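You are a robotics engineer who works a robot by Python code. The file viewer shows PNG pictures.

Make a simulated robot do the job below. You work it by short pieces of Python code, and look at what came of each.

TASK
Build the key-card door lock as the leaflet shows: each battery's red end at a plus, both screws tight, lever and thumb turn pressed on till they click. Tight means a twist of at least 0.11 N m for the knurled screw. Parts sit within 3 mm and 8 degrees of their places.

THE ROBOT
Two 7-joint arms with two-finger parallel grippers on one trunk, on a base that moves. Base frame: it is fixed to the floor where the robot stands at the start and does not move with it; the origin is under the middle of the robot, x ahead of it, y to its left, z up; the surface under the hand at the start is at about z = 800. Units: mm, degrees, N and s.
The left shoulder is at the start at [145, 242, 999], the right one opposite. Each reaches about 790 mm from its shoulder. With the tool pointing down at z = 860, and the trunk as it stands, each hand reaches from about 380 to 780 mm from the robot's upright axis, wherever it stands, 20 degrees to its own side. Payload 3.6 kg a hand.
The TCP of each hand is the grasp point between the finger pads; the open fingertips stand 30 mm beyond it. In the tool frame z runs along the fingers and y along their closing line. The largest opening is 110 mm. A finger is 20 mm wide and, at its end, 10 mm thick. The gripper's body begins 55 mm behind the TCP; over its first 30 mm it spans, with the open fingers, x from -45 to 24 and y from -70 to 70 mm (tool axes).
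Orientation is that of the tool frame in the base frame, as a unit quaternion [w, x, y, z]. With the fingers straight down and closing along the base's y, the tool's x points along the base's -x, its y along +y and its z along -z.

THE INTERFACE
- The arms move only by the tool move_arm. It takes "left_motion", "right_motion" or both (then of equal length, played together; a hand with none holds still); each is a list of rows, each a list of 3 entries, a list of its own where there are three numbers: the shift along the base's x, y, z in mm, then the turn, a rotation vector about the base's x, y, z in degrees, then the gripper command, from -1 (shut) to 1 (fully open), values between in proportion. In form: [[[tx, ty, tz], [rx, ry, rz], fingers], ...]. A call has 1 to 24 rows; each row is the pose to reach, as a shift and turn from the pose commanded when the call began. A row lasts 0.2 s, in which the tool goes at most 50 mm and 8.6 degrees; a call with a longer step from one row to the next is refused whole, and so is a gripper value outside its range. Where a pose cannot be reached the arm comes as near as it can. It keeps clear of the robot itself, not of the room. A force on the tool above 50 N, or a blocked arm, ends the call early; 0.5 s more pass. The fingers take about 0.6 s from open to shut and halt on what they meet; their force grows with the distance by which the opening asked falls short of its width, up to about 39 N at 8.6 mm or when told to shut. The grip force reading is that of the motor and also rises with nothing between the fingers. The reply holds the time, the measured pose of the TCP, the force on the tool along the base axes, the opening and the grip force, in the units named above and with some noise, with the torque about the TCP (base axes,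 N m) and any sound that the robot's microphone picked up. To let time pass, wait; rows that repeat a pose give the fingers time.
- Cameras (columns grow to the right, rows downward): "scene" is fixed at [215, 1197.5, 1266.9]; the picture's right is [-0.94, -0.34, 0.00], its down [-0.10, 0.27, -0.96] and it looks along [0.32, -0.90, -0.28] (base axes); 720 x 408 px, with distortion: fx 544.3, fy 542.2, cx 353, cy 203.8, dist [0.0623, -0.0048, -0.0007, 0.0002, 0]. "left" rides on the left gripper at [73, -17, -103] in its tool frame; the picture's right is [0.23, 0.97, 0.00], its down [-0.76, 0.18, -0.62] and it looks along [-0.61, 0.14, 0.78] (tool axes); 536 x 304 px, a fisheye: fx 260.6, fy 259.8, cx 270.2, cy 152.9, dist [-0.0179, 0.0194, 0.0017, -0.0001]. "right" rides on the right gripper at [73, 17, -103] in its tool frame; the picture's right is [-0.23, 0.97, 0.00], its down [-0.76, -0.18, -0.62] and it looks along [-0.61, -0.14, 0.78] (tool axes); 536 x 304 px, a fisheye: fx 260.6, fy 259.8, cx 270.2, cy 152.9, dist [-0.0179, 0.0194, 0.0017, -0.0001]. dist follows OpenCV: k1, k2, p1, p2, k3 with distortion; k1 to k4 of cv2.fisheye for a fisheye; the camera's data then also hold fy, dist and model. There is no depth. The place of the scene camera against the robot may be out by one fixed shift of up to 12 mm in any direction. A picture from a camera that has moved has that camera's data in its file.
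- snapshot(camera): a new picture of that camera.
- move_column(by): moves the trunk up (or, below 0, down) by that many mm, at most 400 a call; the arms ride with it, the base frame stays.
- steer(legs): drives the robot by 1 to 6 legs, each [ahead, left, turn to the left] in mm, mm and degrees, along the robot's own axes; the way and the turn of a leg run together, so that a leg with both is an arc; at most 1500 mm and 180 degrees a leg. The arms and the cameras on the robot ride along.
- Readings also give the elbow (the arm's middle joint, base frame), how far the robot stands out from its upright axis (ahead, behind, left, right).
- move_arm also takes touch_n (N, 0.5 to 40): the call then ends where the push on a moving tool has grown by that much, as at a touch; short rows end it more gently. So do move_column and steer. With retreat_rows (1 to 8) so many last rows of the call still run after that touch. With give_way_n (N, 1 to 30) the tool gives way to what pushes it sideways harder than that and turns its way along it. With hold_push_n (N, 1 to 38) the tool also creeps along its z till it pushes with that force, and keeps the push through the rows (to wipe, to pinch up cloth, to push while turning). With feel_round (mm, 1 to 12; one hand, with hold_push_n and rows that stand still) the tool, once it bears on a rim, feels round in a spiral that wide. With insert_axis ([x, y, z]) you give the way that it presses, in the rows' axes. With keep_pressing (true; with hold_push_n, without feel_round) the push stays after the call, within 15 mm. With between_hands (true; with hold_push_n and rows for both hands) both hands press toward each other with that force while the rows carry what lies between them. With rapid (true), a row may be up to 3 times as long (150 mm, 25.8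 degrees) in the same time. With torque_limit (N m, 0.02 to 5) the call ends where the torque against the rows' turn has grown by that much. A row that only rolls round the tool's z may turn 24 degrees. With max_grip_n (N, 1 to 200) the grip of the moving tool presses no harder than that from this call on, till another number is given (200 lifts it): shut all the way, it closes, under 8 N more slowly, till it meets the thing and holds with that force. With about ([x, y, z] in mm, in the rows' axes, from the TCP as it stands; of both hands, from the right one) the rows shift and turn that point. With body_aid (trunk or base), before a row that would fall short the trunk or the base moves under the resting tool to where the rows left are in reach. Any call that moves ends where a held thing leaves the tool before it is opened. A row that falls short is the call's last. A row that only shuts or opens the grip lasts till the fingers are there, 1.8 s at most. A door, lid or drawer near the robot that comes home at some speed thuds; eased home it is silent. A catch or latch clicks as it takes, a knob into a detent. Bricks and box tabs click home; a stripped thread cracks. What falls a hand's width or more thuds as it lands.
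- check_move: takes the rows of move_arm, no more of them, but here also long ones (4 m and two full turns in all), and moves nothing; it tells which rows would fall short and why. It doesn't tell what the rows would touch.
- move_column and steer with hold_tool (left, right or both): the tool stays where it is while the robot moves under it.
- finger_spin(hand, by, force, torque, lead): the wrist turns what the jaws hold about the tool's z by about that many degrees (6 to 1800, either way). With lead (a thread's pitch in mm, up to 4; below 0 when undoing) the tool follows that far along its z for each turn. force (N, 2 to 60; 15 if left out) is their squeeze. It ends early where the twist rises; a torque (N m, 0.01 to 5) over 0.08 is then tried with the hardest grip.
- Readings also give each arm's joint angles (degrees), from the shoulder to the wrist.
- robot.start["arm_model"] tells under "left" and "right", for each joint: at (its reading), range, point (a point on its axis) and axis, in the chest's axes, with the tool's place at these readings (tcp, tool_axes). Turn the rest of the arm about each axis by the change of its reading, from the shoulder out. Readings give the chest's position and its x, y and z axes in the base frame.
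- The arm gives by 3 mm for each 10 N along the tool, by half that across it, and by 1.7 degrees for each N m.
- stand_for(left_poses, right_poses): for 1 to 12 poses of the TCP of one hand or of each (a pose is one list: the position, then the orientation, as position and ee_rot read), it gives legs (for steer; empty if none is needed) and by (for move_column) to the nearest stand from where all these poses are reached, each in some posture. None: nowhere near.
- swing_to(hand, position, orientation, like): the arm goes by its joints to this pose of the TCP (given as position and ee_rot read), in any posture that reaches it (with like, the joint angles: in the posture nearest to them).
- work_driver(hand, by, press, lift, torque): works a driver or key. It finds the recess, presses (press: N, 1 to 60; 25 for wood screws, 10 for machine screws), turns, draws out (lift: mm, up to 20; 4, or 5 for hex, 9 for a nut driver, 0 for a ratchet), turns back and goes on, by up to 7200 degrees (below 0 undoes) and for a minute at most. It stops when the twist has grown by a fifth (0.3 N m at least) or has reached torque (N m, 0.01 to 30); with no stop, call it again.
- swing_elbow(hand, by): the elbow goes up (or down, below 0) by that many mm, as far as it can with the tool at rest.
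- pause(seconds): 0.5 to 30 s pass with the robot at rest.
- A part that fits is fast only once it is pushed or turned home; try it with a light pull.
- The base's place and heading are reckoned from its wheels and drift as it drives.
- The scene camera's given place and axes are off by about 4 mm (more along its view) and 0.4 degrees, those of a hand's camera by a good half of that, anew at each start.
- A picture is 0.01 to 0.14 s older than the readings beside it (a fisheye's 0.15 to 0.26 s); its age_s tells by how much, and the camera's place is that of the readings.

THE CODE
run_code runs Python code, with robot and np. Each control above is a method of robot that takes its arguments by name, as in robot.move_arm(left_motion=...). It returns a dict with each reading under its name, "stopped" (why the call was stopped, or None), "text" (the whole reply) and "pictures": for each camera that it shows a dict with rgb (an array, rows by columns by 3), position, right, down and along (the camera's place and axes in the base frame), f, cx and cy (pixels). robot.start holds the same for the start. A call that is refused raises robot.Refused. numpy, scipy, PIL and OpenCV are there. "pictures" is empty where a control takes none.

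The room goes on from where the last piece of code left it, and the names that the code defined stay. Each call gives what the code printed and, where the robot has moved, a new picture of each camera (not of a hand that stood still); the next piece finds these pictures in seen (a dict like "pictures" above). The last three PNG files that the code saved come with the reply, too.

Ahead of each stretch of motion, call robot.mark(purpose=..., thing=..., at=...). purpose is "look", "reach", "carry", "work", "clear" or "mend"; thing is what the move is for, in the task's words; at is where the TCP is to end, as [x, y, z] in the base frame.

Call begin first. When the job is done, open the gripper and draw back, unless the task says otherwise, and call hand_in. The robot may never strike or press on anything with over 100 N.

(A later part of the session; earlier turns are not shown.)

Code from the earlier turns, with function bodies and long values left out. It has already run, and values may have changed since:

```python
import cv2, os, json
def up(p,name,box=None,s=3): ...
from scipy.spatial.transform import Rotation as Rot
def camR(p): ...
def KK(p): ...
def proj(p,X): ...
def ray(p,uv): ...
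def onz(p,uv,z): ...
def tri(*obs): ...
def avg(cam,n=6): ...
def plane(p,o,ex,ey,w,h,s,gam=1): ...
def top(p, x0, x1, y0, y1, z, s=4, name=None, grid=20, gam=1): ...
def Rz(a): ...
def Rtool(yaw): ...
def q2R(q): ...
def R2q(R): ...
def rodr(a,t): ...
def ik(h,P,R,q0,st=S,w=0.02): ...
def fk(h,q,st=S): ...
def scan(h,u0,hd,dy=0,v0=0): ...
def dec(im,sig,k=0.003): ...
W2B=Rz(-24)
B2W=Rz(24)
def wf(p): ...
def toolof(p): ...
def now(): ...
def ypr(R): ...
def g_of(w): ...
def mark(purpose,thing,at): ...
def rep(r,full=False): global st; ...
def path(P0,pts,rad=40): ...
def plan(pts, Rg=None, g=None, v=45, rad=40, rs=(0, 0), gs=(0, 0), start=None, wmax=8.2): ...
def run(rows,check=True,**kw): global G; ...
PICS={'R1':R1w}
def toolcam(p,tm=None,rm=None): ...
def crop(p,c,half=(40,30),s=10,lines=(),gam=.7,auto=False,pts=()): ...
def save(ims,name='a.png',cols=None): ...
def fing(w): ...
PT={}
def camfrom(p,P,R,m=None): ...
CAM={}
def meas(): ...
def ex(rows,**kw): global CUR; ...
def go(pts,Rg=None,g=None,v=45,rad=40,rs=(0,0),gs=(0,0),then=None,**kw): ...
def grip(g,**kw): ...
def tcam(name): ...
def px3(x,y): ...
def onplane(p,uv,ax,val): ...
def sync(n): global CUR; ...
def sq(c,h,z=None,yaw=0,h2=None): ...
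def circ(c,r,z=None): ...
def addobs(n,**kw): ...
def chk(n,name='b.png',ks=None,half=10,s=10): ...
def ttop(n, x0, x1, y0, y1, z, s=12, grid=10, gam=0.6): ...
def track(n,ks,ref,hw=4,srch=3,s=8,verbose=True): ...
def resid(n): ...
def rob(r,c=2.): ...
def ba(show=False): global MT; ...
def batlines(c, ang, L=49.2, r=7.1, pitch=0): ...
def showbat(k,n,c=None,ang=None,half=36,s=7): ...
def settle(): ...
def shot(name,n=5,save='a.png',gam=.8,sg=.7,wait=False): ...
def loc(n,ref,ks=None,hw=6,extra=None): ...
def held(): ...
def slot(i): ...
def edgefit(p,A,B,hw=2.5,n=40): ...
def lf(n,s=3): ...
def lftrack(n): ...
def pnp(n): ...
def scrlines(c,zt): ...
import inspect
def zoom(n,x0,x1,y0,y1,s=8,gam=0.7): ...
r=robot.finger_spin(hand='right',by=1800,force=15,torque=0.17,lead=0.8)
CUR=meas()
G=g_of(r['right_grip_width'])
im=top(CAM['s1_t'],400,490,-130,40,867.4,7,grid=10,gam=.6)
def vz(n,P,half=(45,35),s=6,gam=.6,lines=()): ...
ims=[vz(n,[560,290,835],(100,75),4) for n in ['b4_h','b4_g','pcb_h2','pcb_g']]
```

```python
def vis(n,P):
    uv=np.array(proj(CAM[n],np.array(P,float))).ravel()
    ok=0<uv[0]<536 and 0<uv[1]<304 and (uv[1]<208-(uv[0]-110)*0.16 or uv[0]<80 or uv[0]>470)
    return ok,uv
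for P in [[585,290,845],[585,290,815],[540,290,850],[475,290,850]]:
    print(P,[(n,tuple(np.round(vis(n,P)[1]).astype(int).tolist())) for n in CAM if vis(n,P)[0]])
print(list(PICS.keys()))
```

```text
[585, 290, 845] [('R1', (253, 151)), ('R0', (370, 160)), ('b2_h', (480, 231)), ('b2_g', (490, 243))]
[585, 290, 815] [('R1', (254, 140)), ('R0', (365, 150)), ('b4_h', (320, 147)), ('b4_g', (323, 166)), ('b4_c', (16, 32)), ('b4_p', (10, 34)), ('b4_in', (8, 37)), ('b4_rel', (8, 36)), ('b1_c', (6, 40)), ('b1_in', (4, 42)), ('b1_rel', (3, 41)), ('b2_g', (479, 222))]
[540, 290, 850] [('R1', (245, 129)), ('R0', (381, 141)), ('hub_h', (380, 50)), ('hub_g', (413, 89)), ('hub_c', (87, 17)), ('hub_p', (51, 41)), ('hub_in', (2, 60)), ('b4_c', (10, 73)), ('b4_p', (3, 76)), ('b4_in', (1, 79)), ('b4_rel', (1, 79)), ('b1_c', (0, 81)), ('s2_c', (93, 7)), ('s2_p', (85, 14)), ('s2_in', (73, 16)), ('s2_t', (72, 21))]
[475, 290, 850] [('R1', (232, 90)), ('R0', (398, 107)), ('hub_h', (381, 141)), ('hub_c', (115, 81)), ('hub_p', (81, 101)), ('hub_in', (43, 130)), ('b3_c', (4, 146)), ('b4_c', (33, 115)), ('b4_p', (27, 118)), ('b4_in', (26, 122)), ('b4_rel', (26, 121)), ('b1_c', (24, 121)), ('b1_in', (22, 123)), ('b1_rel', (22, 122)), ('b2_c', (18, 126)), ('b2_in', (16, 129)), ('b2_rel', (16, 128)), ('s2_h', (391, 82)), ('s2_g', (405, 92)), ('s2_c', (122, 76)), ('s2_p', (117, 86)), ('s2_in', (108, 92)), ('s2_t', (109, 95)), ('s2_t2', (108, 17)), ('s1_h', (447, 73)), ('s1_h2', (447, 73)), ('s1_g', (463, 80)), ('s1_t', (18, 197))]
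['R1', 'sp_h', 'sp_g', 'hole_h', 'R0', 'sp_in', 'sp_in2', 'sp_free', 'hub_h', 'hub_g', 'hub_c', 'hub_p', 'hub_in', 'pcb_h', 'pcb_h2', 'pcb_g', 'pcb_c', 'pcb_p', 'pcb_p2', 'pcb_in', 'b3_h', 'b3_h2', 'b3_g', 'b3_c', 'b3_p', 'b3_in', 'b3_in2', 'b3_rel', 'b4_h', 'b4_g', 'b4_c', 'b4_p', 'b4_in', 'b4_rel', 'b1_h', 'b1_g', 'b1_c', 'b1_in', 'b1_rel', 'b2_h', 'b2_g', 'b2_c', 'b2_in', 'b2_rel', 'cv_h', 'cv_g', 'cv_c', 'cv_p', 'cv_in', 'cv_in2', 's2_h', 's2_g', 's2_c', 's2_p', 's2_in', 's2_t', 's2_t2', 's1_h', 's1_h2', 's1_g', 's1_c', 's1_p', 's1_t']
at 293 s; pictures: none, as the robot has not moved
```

```python
ims=[vz(n,[530,290,835],(60,70),5) for n in ['R1','hub_h','hub_g']]
save(ims,'a.png',3)
ims=[vz(n,[530,290,835],(60,70),5) for n in ['hub_p','b4_c','R0']]
save(ims,'b.png',3)
```

```text
at 293 s; pictures: a.png, b.png
```

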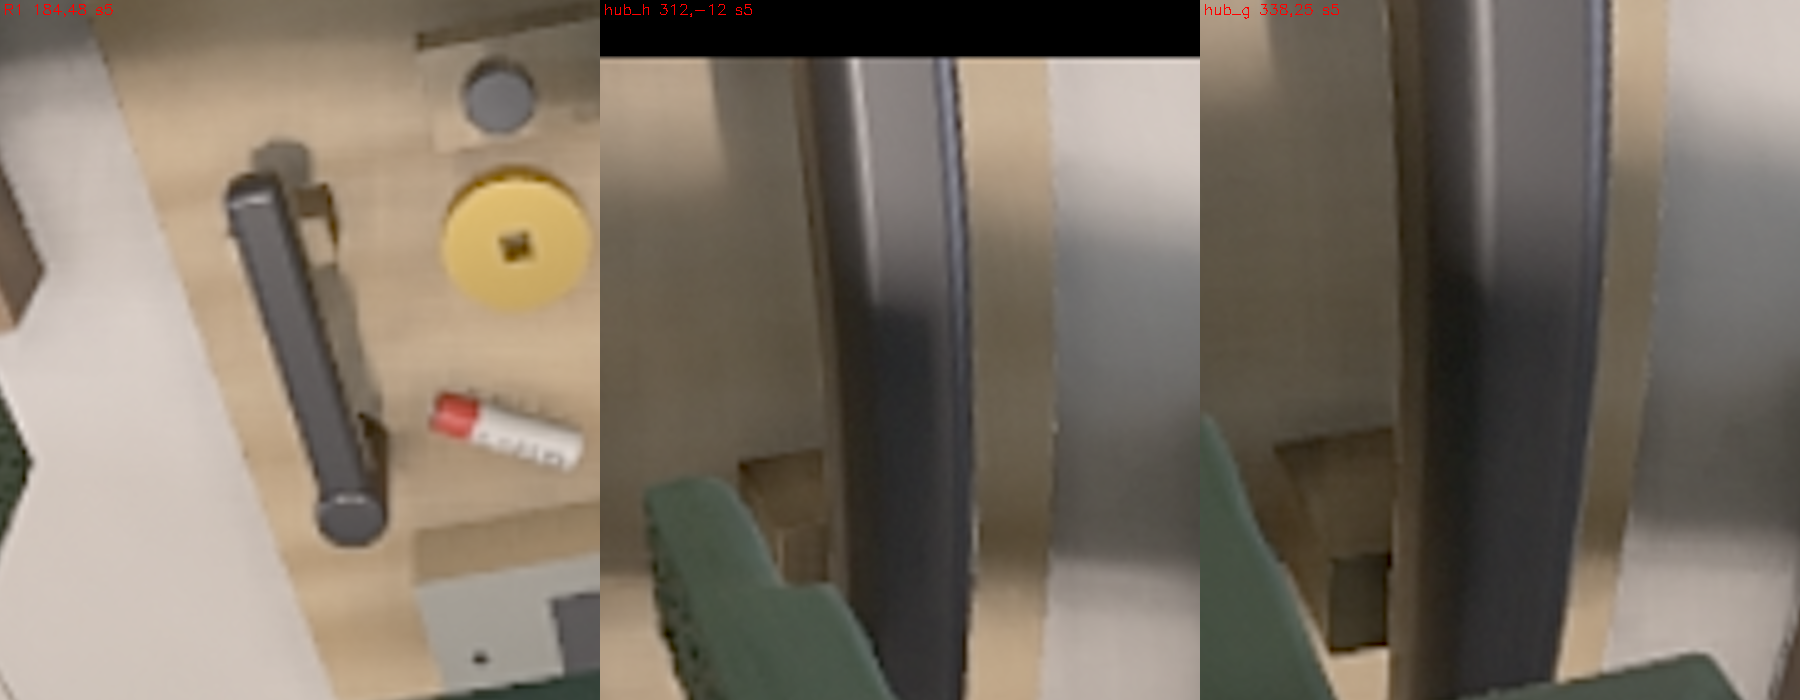

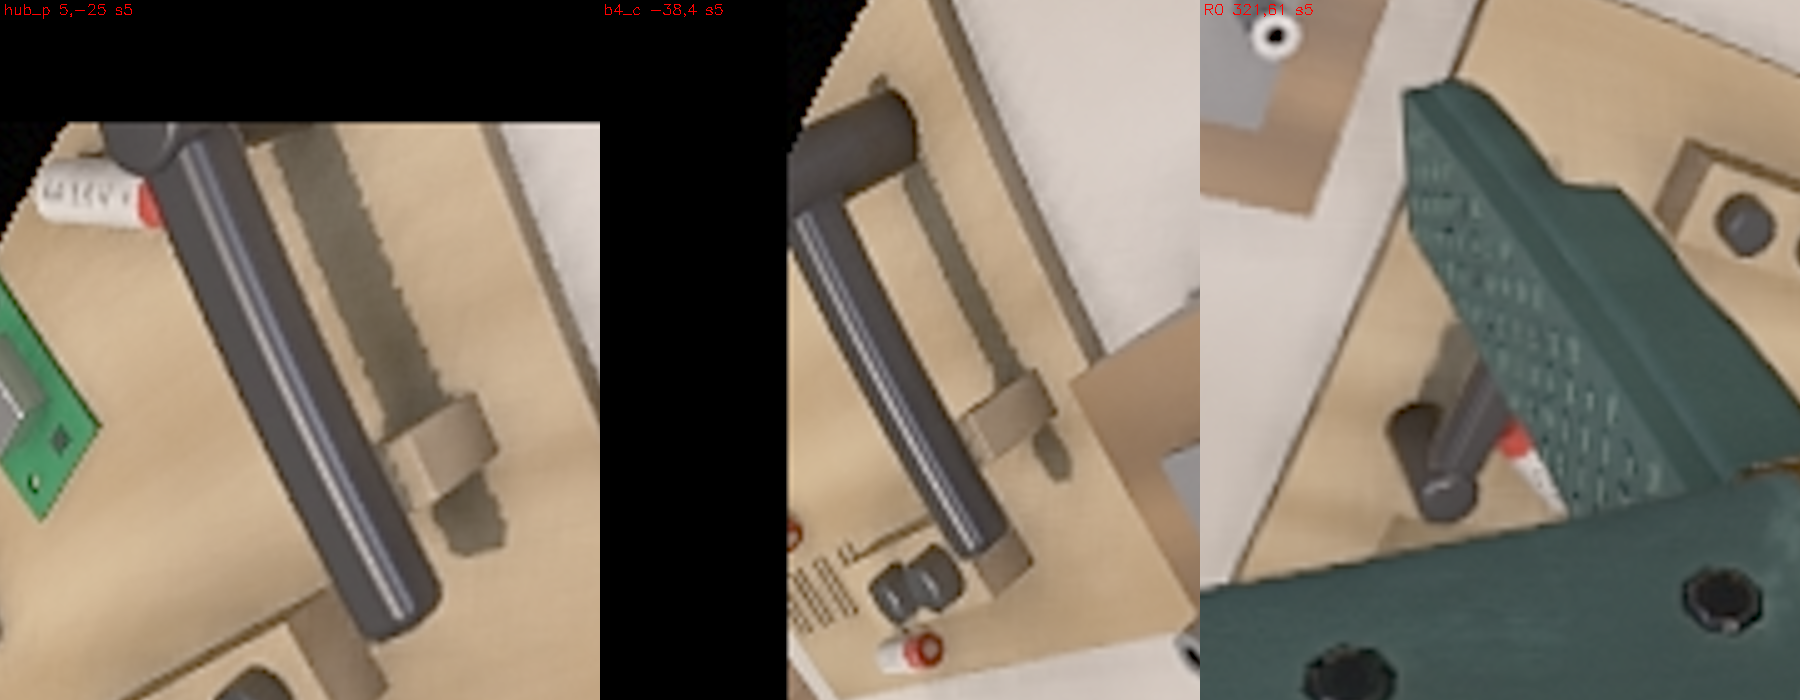

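```python
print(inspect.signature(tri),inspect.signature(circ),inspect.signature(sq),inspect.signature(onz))
def tri2(obs):
    A=np.zeros((3,3));b=np.zeros(3);L=[]
    for n,uv in obs:
        c=CAM[n];o=np.array(c['position'],float);p=np.array(onz(c,uv,800.)).ravel();d=(p-o)/np.linalg.norm(p-o)
        M=np.eye(3)-np.outer(d,d);A+=M;b+=M@o;L.append((o,M))
    X=np.linalg.solve(A,b)
    return X,[round(float(np.linalg.norm(M@(X-o))),2) for o,M in L]
print(tri2([('R1',(254.4,152.2)),('R0',(370.8,161.0))]))
print(tri2([('R1',(254.4,152.2)),('R0',(370.8,161.0)),('hub_p',(32,-0.6))]))
```

```text
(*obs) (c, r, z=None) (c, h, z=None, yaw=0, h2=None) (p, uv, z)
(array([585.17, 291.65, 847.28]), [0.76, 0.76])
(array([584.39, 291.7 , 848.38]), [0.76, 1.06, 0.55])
at 293 s; pictures: none, as the robot has not moved
```

```python
def levlines(h,zt,yaw=0,r=11,z0=805,L=120,w=9,zh=None,hh=7):
    h=np.array(h,float); a=np.radians(yaw); e=np.array([-np.cos(a),-np.sin(a)]); nrm=np.array([-e[1],e[0]])
    th=np.linspace(0,2*np.pi,33)
    out=[[[h[0]+r*np.cos(t),h[1]+r*np.sin(t),z] for t in th] for z in (z0,zt)]
    zh=zt-9 if zh is None else zh
    for sy,sz in [(1,1),(-1,1),(1,-1),(-1,-1)]:
        out.append([[*(h+e*s+nrm*w*sy),zh+hh*sz] for s in np.linspace(8,L,12)])
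    out.append([[*(h+e*L+nrm*w*sy),zh+hh*sz] for sy,sz in [(1,1),(-1,1),(-1,-1),(1,-1),(1,1)]])
    return out
LL=levlines([584.6,291.2],848.5)
ims=[vz(n,[530,290,835],(60,70),5,lines=LL) for n in ['R1','hub_h','s2_h']]
ims+=[vz(n,[530,290,835],(60,70),5,lines=LL) for n in ['hub_p','b4_c']]+[vz('s2_c',[500,290,835],(60,70),5,lines=LL)]
save(ims,'a.png',3)
```

```text
at 293 s; pictures: a.png
```

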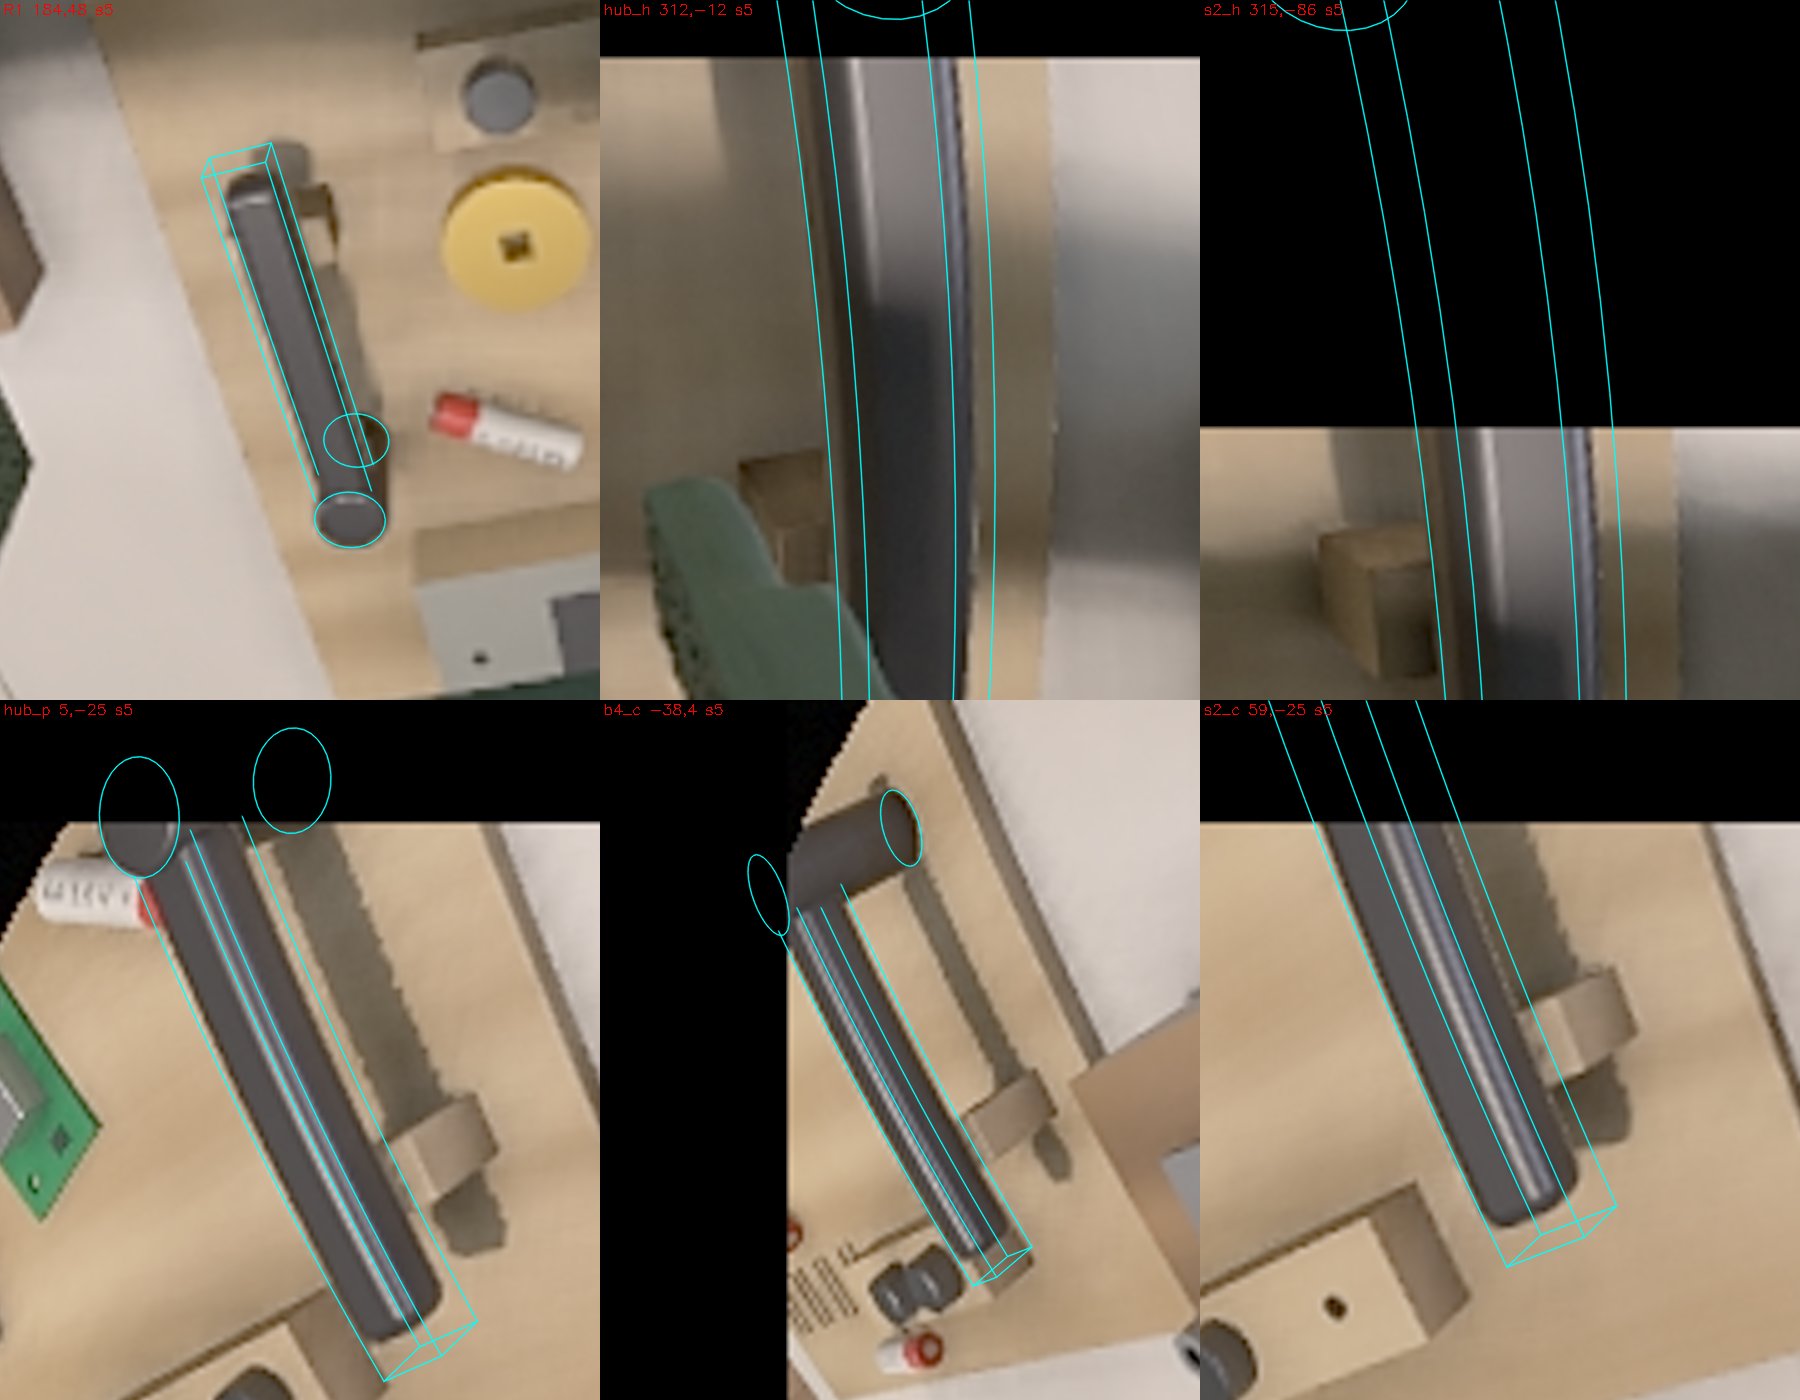

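```python
p=CUR[0].copy(); print(p,G)
mark('reach','lever',[584.8,291.7,848.5])
go([[p[0],p[1],945],[455,150,955],[584.8,291.7,935],[584.8,291.7,902]],-180,g_of(38),v=42,rad=[25,80,25],rs=(1,2),gs=(1,2))
go([[584.8,291.7,892]],-180,g_of(38),v=5)
shot('lv_h',wait=True,save='a.png')
```

```text
[ 441.31 -103.3   905.93] -0.44727272727272727
Traceback (most recent call last):
  File "code101", line 3, in <module>
    go([[p[0],p[1],945],[455,150,955],[584.8,291.7,935],[584.8,291.7,902]],-180,g_of(38),v=42,rad=[25,80,25],rs=(1,2),gs=(1,2))
    ~~^^^^^^^^^^^^^^^^^^^^^^^^^^^^^^^^^^^^^^^^^^^^^^^^^^^^^^^^^^^^^^^^^^^^^^^^^^^^^^^^^^^^^^^^^^^^^^^^^^^^^^^^^^^^^^^^^^^^^^^^^
  File "code16", line 16, in go
    ex(rows,**kw)
    ~~^^^^^^^^^^^
  File "code16", line 8, in ex
    run(rows,**kw)
    ~~~^^^^^^^^^^^
  File "code11", line 57, in run
    if 'every row is in reach' not in c: raise RuntimeError(c)
                                         ^^^^^^^^^^^^^^^^^^^^^
RuntimeError: right hand would fall short: row 13 (row 13: joint 2 at its end (1 is at the shoulder); short by 5.0 mm and 1.0 degrees; another posture of the arm reaches the last pose; with body_aid the robot looks for a place from which the rows are in reach)
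at 293 s; pictures: scene
```

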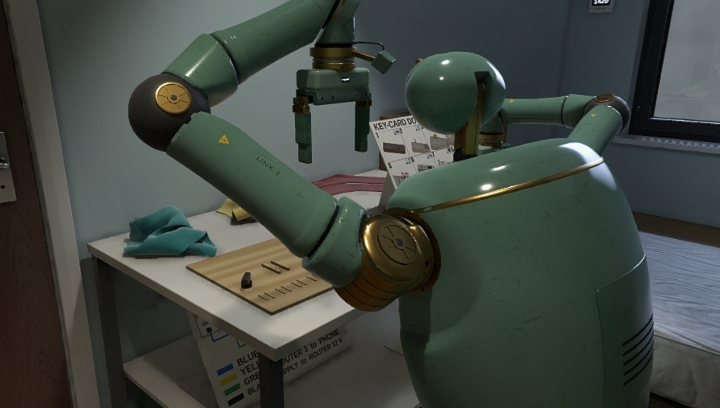

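```python
import types
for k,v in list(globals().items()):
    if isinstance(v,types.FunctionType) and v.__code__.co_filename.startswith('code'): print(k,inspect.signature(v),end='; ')
print()
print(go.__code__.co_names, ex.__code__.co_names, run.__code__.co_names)
am=robot.start['arm_model']['right']
print(am)
```

```text
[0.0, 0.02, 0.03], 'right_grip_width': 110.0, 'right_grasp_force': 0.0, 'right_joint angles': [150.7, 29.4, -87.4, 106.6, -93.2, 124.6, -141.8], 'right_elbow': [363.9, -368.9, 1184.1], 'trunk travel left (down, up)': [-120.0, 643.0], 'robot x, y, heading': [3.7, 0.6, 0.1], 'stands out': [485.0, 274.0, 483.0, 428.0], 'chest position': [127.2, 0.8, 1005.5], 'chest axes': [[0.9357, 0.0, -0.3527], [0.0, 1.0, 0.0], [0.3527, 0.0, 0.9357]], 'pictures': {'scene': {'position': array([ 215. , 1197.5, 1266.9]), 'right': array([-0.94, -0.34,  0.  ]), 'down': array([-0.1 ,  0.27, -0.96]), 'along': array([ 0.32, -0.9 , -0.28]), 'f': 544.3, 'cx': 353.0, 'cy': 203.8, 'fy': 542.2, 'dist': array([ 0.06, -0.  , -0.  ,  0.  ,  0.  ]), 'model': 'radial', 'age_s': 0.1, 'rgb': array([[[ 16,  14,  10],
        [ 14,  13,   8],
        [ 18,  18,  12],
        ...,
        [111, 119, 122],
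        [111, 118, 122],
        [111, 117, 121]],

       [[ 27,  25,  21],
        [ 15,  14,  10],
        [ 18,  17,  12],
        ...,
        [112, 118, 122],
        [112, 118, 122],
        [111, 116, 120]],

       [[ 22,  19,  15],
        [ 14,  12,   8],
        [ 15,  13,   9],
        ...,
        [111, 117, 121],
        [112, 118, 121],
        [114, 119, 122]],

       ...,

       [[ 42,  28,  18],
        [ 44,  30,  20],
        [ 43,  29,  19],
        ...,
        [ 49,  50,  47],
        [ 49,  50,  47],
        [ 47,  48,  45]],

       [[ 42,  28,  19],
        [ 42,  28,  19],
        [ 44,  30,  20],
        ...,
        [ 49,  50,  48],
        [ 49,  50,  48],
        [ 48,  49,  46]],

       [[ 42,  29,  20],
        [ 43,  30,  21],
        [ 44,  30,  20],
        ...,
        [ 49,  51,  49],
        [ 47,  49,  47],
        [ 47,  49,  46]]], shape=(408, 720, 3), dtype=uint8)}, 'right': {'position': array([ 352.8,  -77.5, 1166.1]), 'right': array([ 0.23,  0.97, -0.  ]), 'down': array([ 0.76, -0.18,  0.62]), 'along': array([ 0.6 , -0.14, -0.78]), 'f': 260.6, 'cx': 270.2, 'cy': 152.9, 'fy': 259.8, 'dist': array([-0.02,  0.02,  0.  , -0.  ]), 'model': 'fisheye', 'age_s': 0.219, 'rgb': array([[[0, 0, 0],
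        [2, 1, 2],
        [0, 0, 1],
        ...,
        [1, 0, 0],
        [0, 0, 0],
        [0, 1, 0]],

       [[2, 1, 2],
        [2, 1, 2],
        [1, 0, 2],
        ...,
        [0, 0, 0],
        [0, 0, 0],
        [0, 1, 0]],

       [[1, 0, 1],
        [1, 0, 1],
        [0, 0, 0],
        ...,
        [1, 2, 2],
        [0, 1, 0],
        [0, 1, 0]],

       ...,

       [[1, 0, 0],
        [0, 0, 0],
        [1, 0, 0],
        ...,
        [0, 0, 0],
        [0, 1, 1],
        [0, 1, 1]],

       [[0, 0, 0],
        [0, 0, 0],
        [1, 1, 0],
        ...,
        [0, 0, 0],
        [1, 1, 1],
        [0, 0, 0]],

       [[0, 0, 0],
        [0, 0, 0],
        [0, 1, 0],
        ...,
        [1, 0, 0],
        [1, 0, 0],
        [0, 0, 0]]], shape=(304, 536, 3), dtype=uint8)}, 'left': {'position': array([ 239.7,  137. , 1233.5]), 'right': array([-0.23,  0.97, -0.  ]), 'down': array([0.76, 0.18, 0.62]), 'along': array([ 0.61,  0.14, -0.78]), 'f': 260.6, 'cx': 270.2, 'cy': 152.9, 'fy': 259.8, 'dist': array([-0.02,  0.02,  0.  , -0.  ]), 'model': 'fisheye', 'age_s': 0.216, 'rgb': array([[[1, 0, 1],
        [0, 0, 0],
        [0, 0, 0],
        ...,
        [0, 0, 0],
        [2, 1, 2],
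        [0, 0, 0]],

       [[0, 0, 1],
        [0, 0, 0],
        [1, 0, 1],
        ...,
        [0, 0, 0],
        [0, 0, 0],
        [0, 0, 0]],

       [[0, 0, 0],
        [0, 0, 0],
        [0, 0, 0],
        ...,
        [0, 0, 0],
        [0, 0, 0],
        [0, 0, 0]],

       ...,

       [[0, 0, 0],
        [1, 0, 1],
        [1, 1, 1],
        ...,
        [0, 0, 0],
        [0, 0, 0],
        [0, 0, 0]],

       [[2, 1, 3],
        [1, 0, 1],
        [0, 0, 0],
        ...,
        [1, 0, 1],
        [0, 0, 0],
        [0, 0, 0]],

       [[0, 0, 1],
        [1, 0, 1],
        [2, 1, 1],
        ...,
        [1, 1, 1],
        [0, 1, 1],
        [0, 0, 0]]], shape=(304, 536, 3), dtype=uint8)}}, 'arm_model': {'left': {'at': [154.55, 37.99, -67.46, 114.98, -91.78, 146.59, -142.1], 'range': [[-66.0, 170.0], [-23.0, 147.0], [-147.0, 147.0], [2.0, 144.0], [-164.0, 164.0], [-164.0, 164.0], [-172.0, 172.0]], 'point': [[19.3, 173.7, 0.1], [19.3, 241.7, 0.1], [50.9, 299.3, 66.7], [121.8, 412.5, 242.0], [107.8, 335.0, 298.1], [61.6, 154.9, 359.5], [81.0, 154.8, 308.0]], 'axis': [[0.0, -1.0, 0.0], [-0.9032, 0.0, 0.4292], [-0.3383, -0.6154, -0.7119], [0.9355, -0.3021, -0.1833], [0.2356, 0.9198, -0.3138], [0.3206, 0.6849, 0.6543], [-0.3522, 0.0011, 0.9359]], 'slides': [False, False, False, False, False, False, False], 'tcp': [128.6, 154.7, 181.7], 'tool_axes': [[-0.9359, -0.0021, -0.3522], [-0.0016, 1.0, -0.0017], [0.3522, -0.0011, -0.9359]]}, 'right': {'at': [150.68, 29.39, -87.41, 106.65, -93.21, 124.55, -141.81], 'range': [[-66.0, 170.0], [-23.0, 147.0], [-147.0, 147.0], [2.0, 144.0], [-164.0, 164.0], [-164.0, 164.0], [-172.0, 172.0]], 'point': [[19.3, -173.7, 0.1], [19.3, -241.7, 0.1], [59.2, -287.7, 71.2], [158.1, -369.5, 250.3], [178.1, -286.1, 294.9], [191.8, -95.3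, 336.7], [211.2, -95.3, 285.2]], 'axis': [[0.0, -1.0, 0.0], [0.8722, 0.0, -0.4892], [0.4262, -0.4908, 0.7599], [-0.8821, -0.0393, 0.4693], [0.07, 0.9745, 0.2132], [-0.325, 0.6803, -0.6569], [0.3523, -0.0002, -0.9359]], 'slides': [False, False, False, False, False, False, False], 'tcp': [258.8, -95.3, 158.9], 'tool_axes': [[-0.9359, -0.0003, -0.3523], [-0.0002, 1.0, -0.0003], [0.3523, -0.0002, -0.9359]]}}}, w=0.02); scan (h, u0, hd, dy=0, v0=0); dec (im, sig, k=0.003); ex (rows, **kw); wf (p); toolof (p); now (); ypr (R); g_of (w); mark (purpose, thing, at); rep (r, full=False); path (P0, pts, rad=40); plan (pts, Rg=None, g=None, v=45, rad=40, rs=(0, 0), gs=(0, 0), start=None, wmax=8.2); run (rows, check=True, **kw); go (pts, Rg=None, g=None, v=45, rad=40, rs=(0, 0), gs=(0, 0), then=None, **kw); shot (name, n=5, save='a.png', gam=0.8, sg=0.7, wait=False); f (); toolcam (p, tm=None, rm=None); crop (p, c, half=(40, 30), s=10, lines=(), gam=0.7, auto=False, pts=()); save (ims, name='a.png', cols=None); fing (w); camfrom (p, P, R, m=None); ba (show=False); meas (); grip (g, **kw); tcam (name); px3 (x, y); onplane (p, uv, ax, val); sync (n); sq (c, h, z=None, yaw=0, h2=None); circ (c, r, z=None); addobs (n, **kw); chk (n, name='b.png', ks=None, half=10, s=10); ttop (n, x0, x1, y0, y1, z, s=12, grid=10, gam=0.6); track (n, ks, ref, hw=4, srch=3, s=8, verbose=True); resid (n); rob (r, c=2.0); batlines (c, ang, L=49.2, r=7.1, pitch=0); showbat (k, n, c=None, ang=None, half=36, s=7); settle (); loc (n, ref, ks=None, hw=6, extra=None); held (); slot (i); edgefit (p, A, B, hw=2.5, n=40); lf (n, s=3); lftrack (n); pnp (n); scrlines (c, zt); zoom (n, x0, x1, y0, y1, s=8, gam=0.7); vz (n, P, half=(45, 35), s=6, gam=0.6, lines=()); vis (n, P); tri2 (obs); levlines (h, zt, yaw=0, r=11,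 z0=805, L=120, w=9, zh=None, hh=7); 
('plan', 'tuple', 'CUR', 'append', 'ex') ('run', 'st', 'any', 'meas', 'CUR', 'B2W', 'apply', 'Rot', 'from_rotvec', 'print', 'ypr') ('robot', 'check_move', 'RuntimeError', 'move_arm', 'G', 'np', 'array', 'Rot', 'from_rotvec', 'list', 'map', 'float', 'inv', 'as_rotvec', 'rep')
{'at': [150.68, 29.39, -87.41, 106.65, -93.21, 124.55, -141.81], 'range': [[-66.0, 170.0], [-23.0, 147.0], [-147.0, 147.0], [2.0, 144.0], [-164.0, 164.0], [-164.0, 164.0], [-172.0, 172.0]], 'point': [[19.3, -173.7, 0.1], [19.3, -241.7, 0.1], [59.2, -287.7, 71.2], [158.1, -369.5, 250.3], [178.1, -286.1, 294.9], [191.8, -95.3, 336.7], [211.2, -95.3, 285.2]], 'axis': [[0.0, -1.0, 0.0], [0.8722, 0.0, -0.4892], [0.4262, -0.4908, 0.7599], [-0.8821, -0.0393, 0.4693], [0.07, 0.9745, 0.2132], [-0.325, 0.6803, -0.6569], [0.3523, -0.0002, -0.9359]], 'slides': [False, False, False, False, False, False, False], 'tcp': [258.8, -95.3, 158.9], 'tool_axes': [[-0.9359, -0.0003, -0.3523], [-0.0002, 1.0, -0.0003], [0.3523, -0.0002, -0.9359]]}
at 293 s; pictures: none, as the robot has not moved
```

```python
AT=np.array(am['at']);RG=np.array(am['range']);PJ=np.array(am['point']);AX=np.array(am['axis']);AX/=np.linalg.norm(AX,axis=1)[:,None]
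CH=np.array([294.9,360.5,1002.8]);CA=np.array([[0.8543,-0.3794,-0.3552],[0.4059,0.9139,0.0002],[0.3246,-0.1443,0.9348]]).T
def fk(q,full=False):
    R=np.eye(3);t=np.zeros(3);pts=[]
    for i in range(7):
        pts.append(R@PJ[i]+t)
        Ri=Rot.from_rotvec(AX[i]*np.radians(q[i]-AT[i])).as_matrix()
        t=t+R@(PJ[i]-Ri@PJ[i]);R=R@Ri
    P=R@np.array(am['tcp'])+t;Rt=R@np.array(am['tool_axes']).T
    Bw=B2W.as_matrix()
    P=Bw@(CH+CA@P);Rt=Bw@CA@Rt
    if full: return P,Rt,np.array([Bw@(CH+CA@x) for x in pts])
    return P,Rt
qn=[28.6,111.8,-11.5,96.1,-100.8,102.6,-18.9]
for q in [qn,[136.3,90.8,-97.1,96.8,-141.0,138.4,-46.3],[108.5,20.8,-74.4,111.7,-134.7,131.6,42.8]]:
    P,Rt,J=fk(q,True);print(np.round(P,1),ypr(Rot.from_matrix(Rt)),np.round(J[[1,3,5]]).tolist())
def tst(pts,yaw,g=None,**kw):
    rows=plan(pts,yaw,g,**kw)
    c=robot.check_move(right_motion=rows)
    return len(rows),c['text'][:400]
pl=plan([[p[0],p[1],945],[455,150,955],[584.8,291.7,935],[584.8,291.7,902]],-180,g_of(38),v=42,rad=[25,80,25],rs=(1,2),gs=(1,2),start=tuple(CUR))
for x in pl: print(np.round(x[0],1),np.round(x[1],1),round(x[2],2))
```

```text
[ 442.5 -104.   904.4] [168.41   0.12  -0.03] [[141.0, 208.0, 996.0], [155.0, -84.0, 1109.0], [443.0, -104.0, 1094.0]]
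[ 440.4 -103.6  904.8] [179.85  -0.25  -0.06] [[141.0, 208.0, 996.0], [165.0, -105.0, 1003.0], [440.0, -103.0, 1095.0]]
[467.1 402.7 875.9] [-179.8    -0.17    0.19] [[141.0, 208.0, 996.0], [443.0, 123.0, 992.0], [467.0, 402.0, 1066.0]]
[ 0.   0.1 16. ] [-0.  -0.   0.4] -0.44
[ 8.2 16.  39.1] [-0.  -0.   1.1] -0.43
[26.3 51.4 41.4] [-0.  -0.1  2. ] -0.42
[44.5 87.  42.9] [-0.  -0.1  3. ] -0.41
[ 62.7 122.5  44.5] [-0.  -0.1  3.9] -0.4
[ 80.9 158.   46. ] [-0.  -0.1  4.8] -0.39
[102.5 191.5  46.8] [-0.  -0.1  5.8] -0.38
[129.8 220.6  46. ] [-0.  -0.2  6.7] -0.37
[162.  244.   43.5] [-0.  -0.2  7.7] -0.36
[197.7 261.6  39.8] [-0.  -0.2  8.6] -0.34
[234.1 277.4  35.6] [-0.  -0.2  9.5] -0.33
[270.5 293.2  31.4] [-0.  -0.3 10.5] -0.32
[291.1 302.2  12. ] [-0.  -0.3 11.2] -0.31
[291.7 302.5  -3.9] [-0.  -0.3 11.5] -0.31
at 293 s; pictures: none, as the robot has not moved
```

```python
from scipy.optimize import least_squares
def Ry(yaw):
    a=np.radians(yaw); x=np.array([-np.cos(a),-np.sin(a),0]); z=np.array([0,0,-1.]); return np.array([x,np.cross(z,x),z]).T
def ik1(P,Rm,q0,fix,val):
    def f(q):
        p,R=fk(q); return np.r_[p-P,Rot.from_matrix(R@Rm.T).as_rotvec()*300,(q[fix]-val)*5]
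    s=least_squares(f,q0,method='lm',max_nfev=200); return s.x,np.linalg.norm(s.fun)
import time;t0=time.time()
for name,P,yaw,q0 in [('B',[441,-103,945],-191,qn),('sp',[440,116,950],-180,[0,130,10,120,-90,100,0]),('lv',[585,291,850],-180,[-20,140,10,100,-90,100,0]),('lv2',[585,291,850],-180,[108.5,20.8,-74.4,111.7,-134.7,131.6,42.8])]:
    print(name)
    for sgn in (-1,1):
        q=np.array(q0,float)
        for k in range(0 if sgn<0 else 1,10):
            v=q0[0]+sgn*k*20
            if v<-70 or v>170: break
            q,e=ik1(np.array(P,float),Ry(yaw),q,0,v)
            if e>1: break
            J=fk(q,True)[2]
            print('  ',np.round(q).astype(int),np.round(J[3]).astype(int),'' if np.all((q>RG[:,0])&(q<RG[:,1])) else 'X')
print(time.time()-t0)
```

```text
B
   [  29  114   -7   94 -101  109  -24] [ 153  -78 1124] 
   [  9 152 -34  94 -38  71 -41] [ 221   45 1251] X
   [-11 171 -56  94   4  74 -74] [ 317  134 1245] X
   [ -31  180  -77   94   25   92 -101] [ 392  178 1182] X
   [ -51  181  -97   94   32  118 -124] [ 437  184 1095] X
sp
   [  0 115  38 122 -97 109   9] [ 216  -67 1128] 
   [ -20  109   63  122 -110  123    6] [ 234  -79 1083] 
   [ -40  107   86  122 -119  134    2] [ 247  -82 1053] 
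   [ -60  108  109  122 -130  146   -5] [ 261  -80 1025] 
lv
   [-20 180  15  94 -28  55   6] [ 366  216 1214] X
   [-40 152  56  94 -88  84  29] [ 400   84 1122] X
   [ -60  146   85   94 -117  109   24] [ 413   58 1038] 
lv2
   [ 108   33  -79   93 -135  124   16] [418  60 991] 
   [ 128   32 -107   94 -106   99   28] [ 409   64 1073] 
   [ 148   21 -138   94  -72   72   27] [ 390  114 1161] 
0.2030496597290039
at 293 s; pictures: none, as the robot has not moved
```

```python
p=CUR[0].copy()
mark('clear','screw',[p[0],p[1],950])
go([[p[0],p[1],950]],-180,g_of(34),v=22)
mark('reach','lever',[584.8,291.7,848.5])
r=robot.swing_elbow(hand='right',by=-110); rep(r); print(r['right_elbow'])
CUR=meas(); print(CUR[0],ypr(CUR[1]))
if r['right_joint angles'][0]>90:
    go([[455,150,955],[584.8,291.7,935],[584.8,291.7,902]],-180,g_of(38),v=42,rad=[80,25])
    go([[584.8,291.7,892]],-180,g_of(38),v=5)
    shot('lv_h',wait=True,save='a.png')
```

```text
t 294.3 P [ 442.52 -101.64  948.53] ypr [-179.66   -0.17    0.13] read [ 443.55 -102.78  947.9 ] F [ 0.62  0.82 -0.4 ] M [-0.01  0.05 -0.02] w 33.2 gf 0.2 stop None
  q [27.3, 116.7, -8.1, 93.0, -97.0, 106.0, -34.8]
  > right joints allow a turn about the tool's z of: [210.0, -130.0]
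  CUR [ 441.31 -103.3   950.  ] [-180.    0.   -0.] meas-CUR [ 1.73  1.09 -1.79]
t 295.9 P [ 442.52 -103.98  946.9 ] ypr [-179.87   -0.2     0.16] read [ 443.08 -103.2   947.6 ] F [ 0.28  0.35 -0.9 ] M [ 0.    0.   -0.01] w 33.2 gf 0.0 stop None
  q [6.8, 94.1, 36.4, 93.0, -142.6, 145.5, -52.3]
[118.8, -162.8, 1027.0]
[ 442.8  -103.59  947.25] [-179.83   -0.32    0.13]
at 296 s; pictures: scene, right
```

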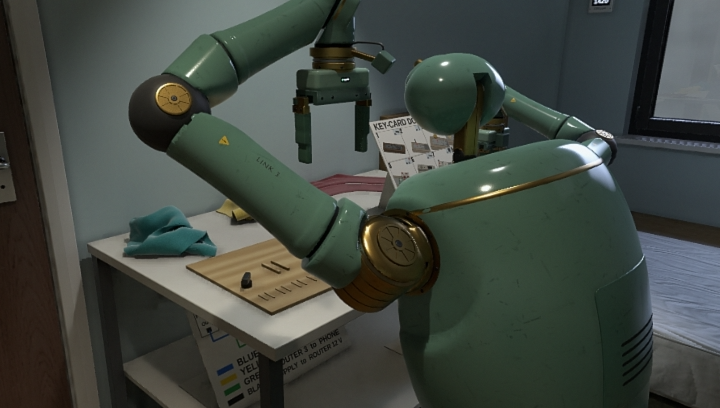

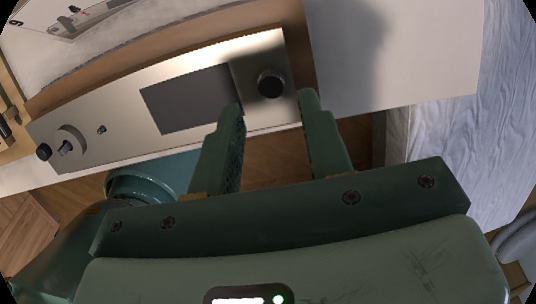

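```python
q0=np.array(r['right_joint angles'])
def sim(P,qs,val):
    q1,e=ik1(np.array(P,float),Ry(-180),np.array(qs,float),0,val); print(P,np.round(q1,1),round(e,2))
    for s in np.linspace(0,1,9):
        Pp,Rt,J=fk(q0+(q1-q0)*s,True)
        cam=Pp+Rt@np.array([100,17,-103]); tip=Pp+Rt@np.array([0,0,33])
        print('   ',np.round(Pp).astype(int),np.round(ypr(Rot.from_matrix(Rt))).astype(int),'tip',np.round(tip).astype(int),'cam',np.round(cam).astype(int),'leaf',round(529+.52*(cam[2]-800)-cam[0]),'elb',np.round(J[3]).astype(int))
    return q1
qa=sim([442,-103,985],[141.2,88.3,-95.6,93.6,-151.2,152.2,-57.6],135)
qb=sim([450,-20,1000],[141.2,88.3,-95.6,93.6,-151.2,152.2,-57.6],135)
qc=sim([460,120,1000],[141.2,70,-95.6,120,-151.2,152.2,-20],135)
qd=sim([584.8,291.7,960],[108.5,20.8,-74.4,111.7,-134.7,131.6,42.8],120)
rows=plan([[455,150,955],[584.8,291.7,935],[584.8,291.7,850]],-180,g_of(38),v=42,rad=[80,25],start=tuple(CUR))
print(robot.check_move(right_motion=rows)['text'])
```

```text
[442, -103, 985] [ 135.1   84.6  -83.5   89.9 -177.5  180.   -83.9] 5.8
    [ 443 -104  950] [-180    0    0] tip [ 443 -103  917] cam [ 542 -121 1053] leaf 119 elb [ 174 -102 1029]
    [ 432 -113  949] [179   0   0] tip [ 432 -112  916] cam [ 532 -132 1052] leaf 128 elb [ 168 -103 1024]
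    [ 425 -117  948] [178   1   1] tip [ 425 -117  915] cam [ 526 -140 1049] leaf 133 elb [ 165 -104 1017]
    [ 423 -118  946] [178   1   2] tip [ 422 -117  913] cam [ 524 -142 1046] leaf 133 elb [ 166 -104 1011]
    [ 424 -117  946] [178   1   2] tip [ 423 -115  913] cam [ 526 -141 1046] leaf 131 elb [ 170 -104 1007]
    [ 428 -113  949] [179   1   3] tip [ 428 -111  916] cam [ 530 -137 1049] leaf 129 elb [ 176 -104 1006]
    [ 434 -108  956] [179   1   2] tip [ 433 -107  923] cam [ 535 -131 1057] leaf 127 elb [ 183 -103 1008]
    [ 440 -105  967] [180   0   1] tip [ 439 -104  934] cam [ 540 -124 1069] leaf 129 elb [ 189 -102 1014]
    [ 444 -103  981] [-180   -1    0] tip [ 444 -103  948] cam [ 543 -120 1085] leaf 135 elb [ 193 -100 1023]
[450, -20, 1000] [ 135.2   80.   -81.8  100.8 -168.6  180.   -65.7] 5.95
    [ 443 -104  950] [-180    0    0] tip [ 443 -103  917] cam [ 542 -121 1053] leaf 119 elb [ 174 -102 1029]
    [ 432 -104  947] [178   0   1] tip [ 432 -103  914] cam [ 532 -126 1049] leaf 127 elb [ 168 -104 1020]
    [427 -98 944] [177   1   3] tip [427 -96 911] cam [ 527 -125 1045] leaf 129 elb [ 167 -104 1011]
    [427 -88 942] [177   1   4] tip [427 -85 909] cam [ 528 -118 1042] leaf 127 elb [ 171 -104 1004]
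    [432 -74 944] [178   1   5] tip [431 -71 911] cam [ 533 -105 1043] leaf 122 elb [ 179 -103  999]
    [438 -59 951] [179   1   5] tip [438 -56 918] cam [ 540  -88 1049] leaf 119 elb [ 190 -102 1000]
    [445 -44 962] [180   1   4] tip [444 -41 929] cam [ 546  -69 1062] leaf 119 elb [ 201 -100 1006]
    [450 -30 977] [-180    0    3] tip [450 -28 944] cam [ 550  -51 1079] leaf 124 elb [ 210  -97 1018]
    [452 -19 996] [-180   -1    0] tip [452 -19 963] cam [ 550  -37 1100] leaf 135 elb [ 215  -95 1034]
[460, 120, 1000] [ 135.    66.1  -81.4  112.2 -130.7  151.3  -11.2] 0.0
    [ 443 -104  950] [-180    0    0] tip [ 443 -103  917] cam [ 542 -121 1053] leaf 119 elb [ 174 -102 1029]
    [436 -90 938] [176  -1   4] tip [437 -88 905] cam [ 533 -121 1041] leaf 121 elb [ 168 -104 1011]
    [439 -67 929] [175  -1   9] tip [440 -62 896] cam [ 535 -109 1029] leaf 113 elb [ 173 -104  993]
    [448 -35 925] [175  -1  12] tip [449 -28 893] cam [ 544  -83 1022] leaf 101 elb [ 187 -102  980]
    [459   1 929] [176  -1  14] tip [459   9 897] cam [ 556  -47 1024] leaf 89 elb [208 -98 975]
    [468  39 941] [178   0  14] tip [467  47 909] cam [ 567   -5 1036] leaf 84 elb [232 -92 981]
    [471  74 959] [-180    1   11] tip [471  80 926] cam [ 572   37 1055] leaf 89 elb [255 -84 998]
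    [468 102 979] [-179    1    7] tip [468 105 946] cam [ 570   75 1078] leaf 104 elb [ 272  -76 1026]
    [ 460  120 1000] [-180    0    0] tip [460 120 967] cam [ 560  103 1103] leaf 127 elb [ 279  -66 1063]
[584.8, 291.7, 960] [ 120.    30.   -75.1   86.5 -138.1  141.8    3.5] 0.0
    [ 443 -104  950] [-180    0    0] tip [ 443 -103  917] cam [ 542 -121 1053] leaf 119 elb [ 174 -102 1029]
    [ 438 -102  908] [172  -1   8] tip [439 -97 875] cam [ 533 -148 1007] leaf 104 elb [ 168 -104  986]
    [454 -74 870] [167  -1  17] tip [455 -65 838] cam [ 547 -141  959] leaf 65 elb [184 -99 945]
    [486 -25 846] [166   0  23] tip [486 -12 816] cam [ 580 -102  924] leaf 14 elb [219 -85 914]
    [523  40 843] [168   3  27] tip [521  55 813] cam [622 -38 914] leaf -34 elb [266 -63 901]
    [555 112 859] [171   6  26] tip [552 127 829] cam [661  43 929] leaf -65 elb [319 -36 909]
    [576 183 888] [176   7  21] tip [572 195 858] cam [686 128 964] leaf -72 elb [367  -2 939]
    [585 245 924] [179   5  12] tip [581 252 891] cam [ 693  208 1011] leaf -54 elb [403  36 988]
    [585 292 960] [-180    0    0] tip [585 292 927] cam [ 685  275 1063] leaf -19 elb [ 420   76 1049]
every row is in reach
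at 296 s; pictures: scene
```

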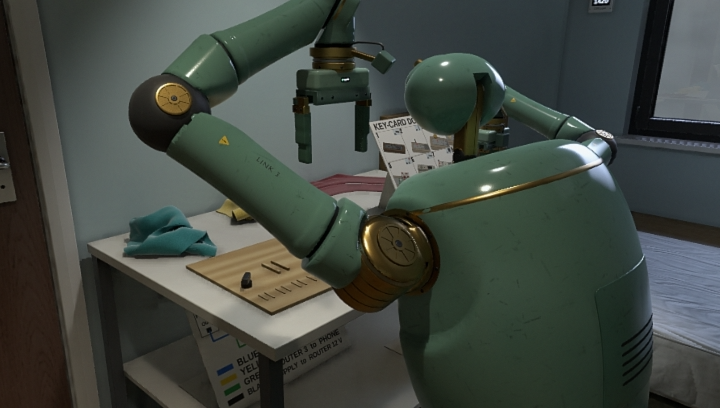

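```python
def row(P,yaw,g=0):
    d=W2B.apply(np.array(P,float)-CUR[0]); dr=W2B.apply((Rot.from_matrix(Ry(yaw))*CUR[1].inv()).as_rotvec(degrees=True))
    return [list(map(float,d)),list(map(float,dr)),float(g)]
print(len(rows))
print(robot.check_move(right_motion=rows+[row([585,291,980],-180),row([440,116,980],-180),row([440,116,915],-180),row([440,116,980],-180),row([500,400,960],-210),row([540,617,900],-225),row([540,617,840],-225)])['text'])
print(robot.check_move(right_motion=rows+[row([585,350,850],-180),row([466,403,860],-180)])['text'])
```

```text
14
right hand would fall short: row 15, 19, 20, 21 (row 15: joint 2 at its end (1 is at the shoulder); short by 76.0 mm and 1.0 degrees; another posture of the arm reaches the last pose; with body_aid the robot looks for a place from which the rows are in reach)
right hand would fall short: row 15, 16 (row 15: joint 2 at its end (1 is at the shoulder); short by 55.0 mm and 0.0 degrees; another posture of the arm reaches the last pose; with body_aid the robot looks for a place from which the rows are in reach)
at 296 s; pictures: scene
```

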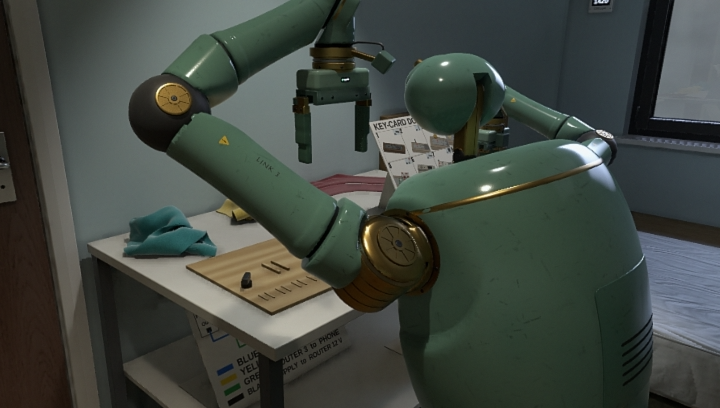

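```python
qc=sim([452,60,1010],[135,66,-81,112,-131,151,-11],135)
qe=sim([455,100,1030],[135,66,-81,112,-131,151,-11],140)
```

```text
[452, 60, 1010] [ 135.    72.7  -79.2  108.  -151.8  171.   -39.8] 0.0
    [ 443 -104  950] [-180    0    0] tip [ 443 -103  917] cam [ 542 -121 1053] leaf 119 elb [ 174 -102 1029]
    [433 -95 944] [177   0   3] tip [434 -94 911] cam [ 532 -123 1046] leaf 125 elb [ 168 -104 1016]
    [432 -80 938] [176   0   6] tip [432 -76 905] cam [ 530 -115 1039] leaf 123 elb [ 170 -104 1002]
    [436 -58 937] [176   0   9] tip [436 -53 904] cam [ 534  -97 1035] leaf 117 elb [ 179 -103  992]
    [444 -32 941] [177   0  10] tip [443 -27 908] cam [ 543  -72 1038] leaf 110 elb [ 194 -101  987]
    [451  -5 951] [178   1  10] tip [451   1 919] cam [ 552  -42 1048] leaf 106 elb [212 -97 990]
    [456  21 968] [180   1   8] tip [456  26 935] cam [ 558  -10 1066] leaf 109 elb [ 230  -93 1003]
    [457  44 988] [-179    1    5] tip [456  46 955] cam [ 558   19 1088] leaf 121 elb [ 243  -87 1023]
    [ 452   60 1010] [-180    0    0] tip [452  60 977] cam [ 552   43 1113] leaf 140 elb [ 249  -82 1050]
[455, 100, 1030] [ 140.    66.6  -82.2  108.  -141.6  165.3  -27.2] 0.0
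    [ 443 -104  950] [-180    0    0] tip [ 443 -103  917] cam [ 542 -121 1053] leaf 119 elb [ 174 -102 1029]
    [435 -92 941] [177  -1   5] tip [435 -90 908] cam [ 532 -123 1044] leaf 124 elb [ 168 -104 1012]
    [436 -72 934] [175  -1   9] tip [437 -66 902] cam [ 532 -113 1034] leaf 119 elb [ 172 -104  995]
    [444 -43 934] [175  -1  12] tip [444 -36 901] cam [ 541  -90 1030] leaf 108 elb [ 187 -102  982]
    [455  -9 941] [177   0  14] tip [455  -1 909] cam [ 553  -56 1036] leaf 98 elb [208 -98 979]
    [463  25 957] [179   1  14] tip [463  33 925] cam [ 564  -17 1051] leaf 96 elb [232 -92 986]
    [467  57 978] [-179    1   11] tip [466  63 946] cam [ 569   22 1075] leaf 103 elb [ 253  -85 1006]
    [ 464   83 1004] [-179    1    6] tip [464  86 971] cam [ 566   57 1103] leaf 120 elb [ 267  -76 1036]
    [ 455  100 1030] [-180    0    0] tip [455 100 997] cam [ 555   83 1133] leaf 147 elb [ 270  -67 1073]
at 296 s; pictures: none, as the robot has not moved
```

```python
for P in ([450,40,990],[450,80,1000],[455,100,1010],[460,120,1000],[460,130,1020]):
  for v in (120,135,150):
    q1,e=ik1(np.array(P,float),Ry(-180),np.array([135,66,-81,112,-131,151,-11.]),0,v)
    zs=[]
    for s in np.linspace(0,1,17):
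        Pp,Rt=fk(q0+(q1-q0)*s); zs.append(min((Pp+Rt@np.array([0,y,33]))[2] for y in (-27,27)))
    print(P,np.round(q1).astype(int),round(e,1),round(min(zs)))
```

```text
[450, 40, 990] [ 120   76  -66  109 -165  180  -52] 4.2 902
[450, 40, 990] [ 135   77  -82  109 -144  161  -34] 0.0 900
[450, 40, 990] [ 150   76 -100  109 -133  150  -26] 0.0 896
[450, 80, 1000] [ 120   71  -64  112 -162  180  -43] 7.1 898
[450, 80, 1000] [ 135   72  -81  111 -139  159  -24] 0.0 896
[450, 80, 1000] [ 150   72  -98  111 -126  147  -16] 0.0 893
[455, 100, 1010] [ 121   68  -63  112 -161  180  -39] 11.7 895
[455, 100, 1010] [ 135   68  -79  111 -139  160  -22] 0.0 893
[455, 100, 1010] [ 150   68  -98  111 -124  145  -12] 0.0 890
[460, 120, 1000] [ 120   64  -63  113 -161  180  -36] 2.5 888
[460, 120, 1000] [ 135   66  -81  112 -131  151  -11] 0.0 887
[460, 120, 1000] [ 150   66 -100  112 -118  138   -4] 0.0 883
[460, 130, 1020] [ 121   63  -62  112 -159  180  -33] 15.1 889
[460, 130, 1020] [ 135   63  -78  110 -136  159  -16] 0.0 889
[460, 130, 1020] [ 150   63  -97  110 -119  143   -5] 0.0 886
at 296 s; pictures: none, as the robot has not moved
```

```python
Pt=np.array([450,40,990.])
q1,e=ik1(Pt,Ry(-180),np.array([135,66,-81,112,-131,151,-11.]),0,141); print(np.round(q1,1),e)
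Rb=W2B*Rot.from_matrix(Ry(-180)); qq=Rb.as_quat(); quat=[float(qq[3]),float(qq[0]),float(qq[1]),float(qq[2])]
print(W2B.apply(Pt),quat, r['right_ee_rot'], W2B.apply(CUR[0]), r['right_position'])
assert np.linalg.norm(W2B.apply(CUR[0])-np.array(r['right_position']))<4
mark('reach','lever',[584.8,291.7,848.5])
r=robot.swing_to(hand='right',position=[float(x) for x in W2B.apply(Pt)],orientation=quat,like=[float(x) for x in q1]); rep(r)
CUR=meas(); print(CUR[0],ypr(CUR[1]))
if r['right_joint angles'][0]>90 and not r['stopped']:
    go([[462,150,975],[584.8,291.7,935],[584.8,291.7,902]],-180,g_of(38),v=42,rad=[60,25])
    go([[584.8,291.7,892]],-180,g_of(38),v=5)
    shot('lv_h',wait=True,save='a.png')
```

```text
[ 141.    76.6  -89.4  108.9 -139.4  156.   -30.6] 3.1212194818078124e-13
[ 427.36 -146.49  990.  ] [0.0, 0.9781476007338057, -0.2079116908177593, 0.0] [0.0, 0.978, -0.206, 0.004] [ 362.38 -274.74  947.25] [362.8, -274.5, 947.6]
t 300.3 P [448.49  39.56 990.57] ypr [-179.83    0.43    0.04] read [450.75  39.88 989.4 ] F [ 0.66 -0.25  0.2 ] M [0.01 0.05 0.01] w 33.2 gf 0.0 stop None
  q [-38.7, 103.3, 90.0, 108.7, -139.1, 155.7, -30.8]
[449.62  39.72 989.98] [-179.8     0.35    0.11]
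at 300 s; pictures: scene, right
```

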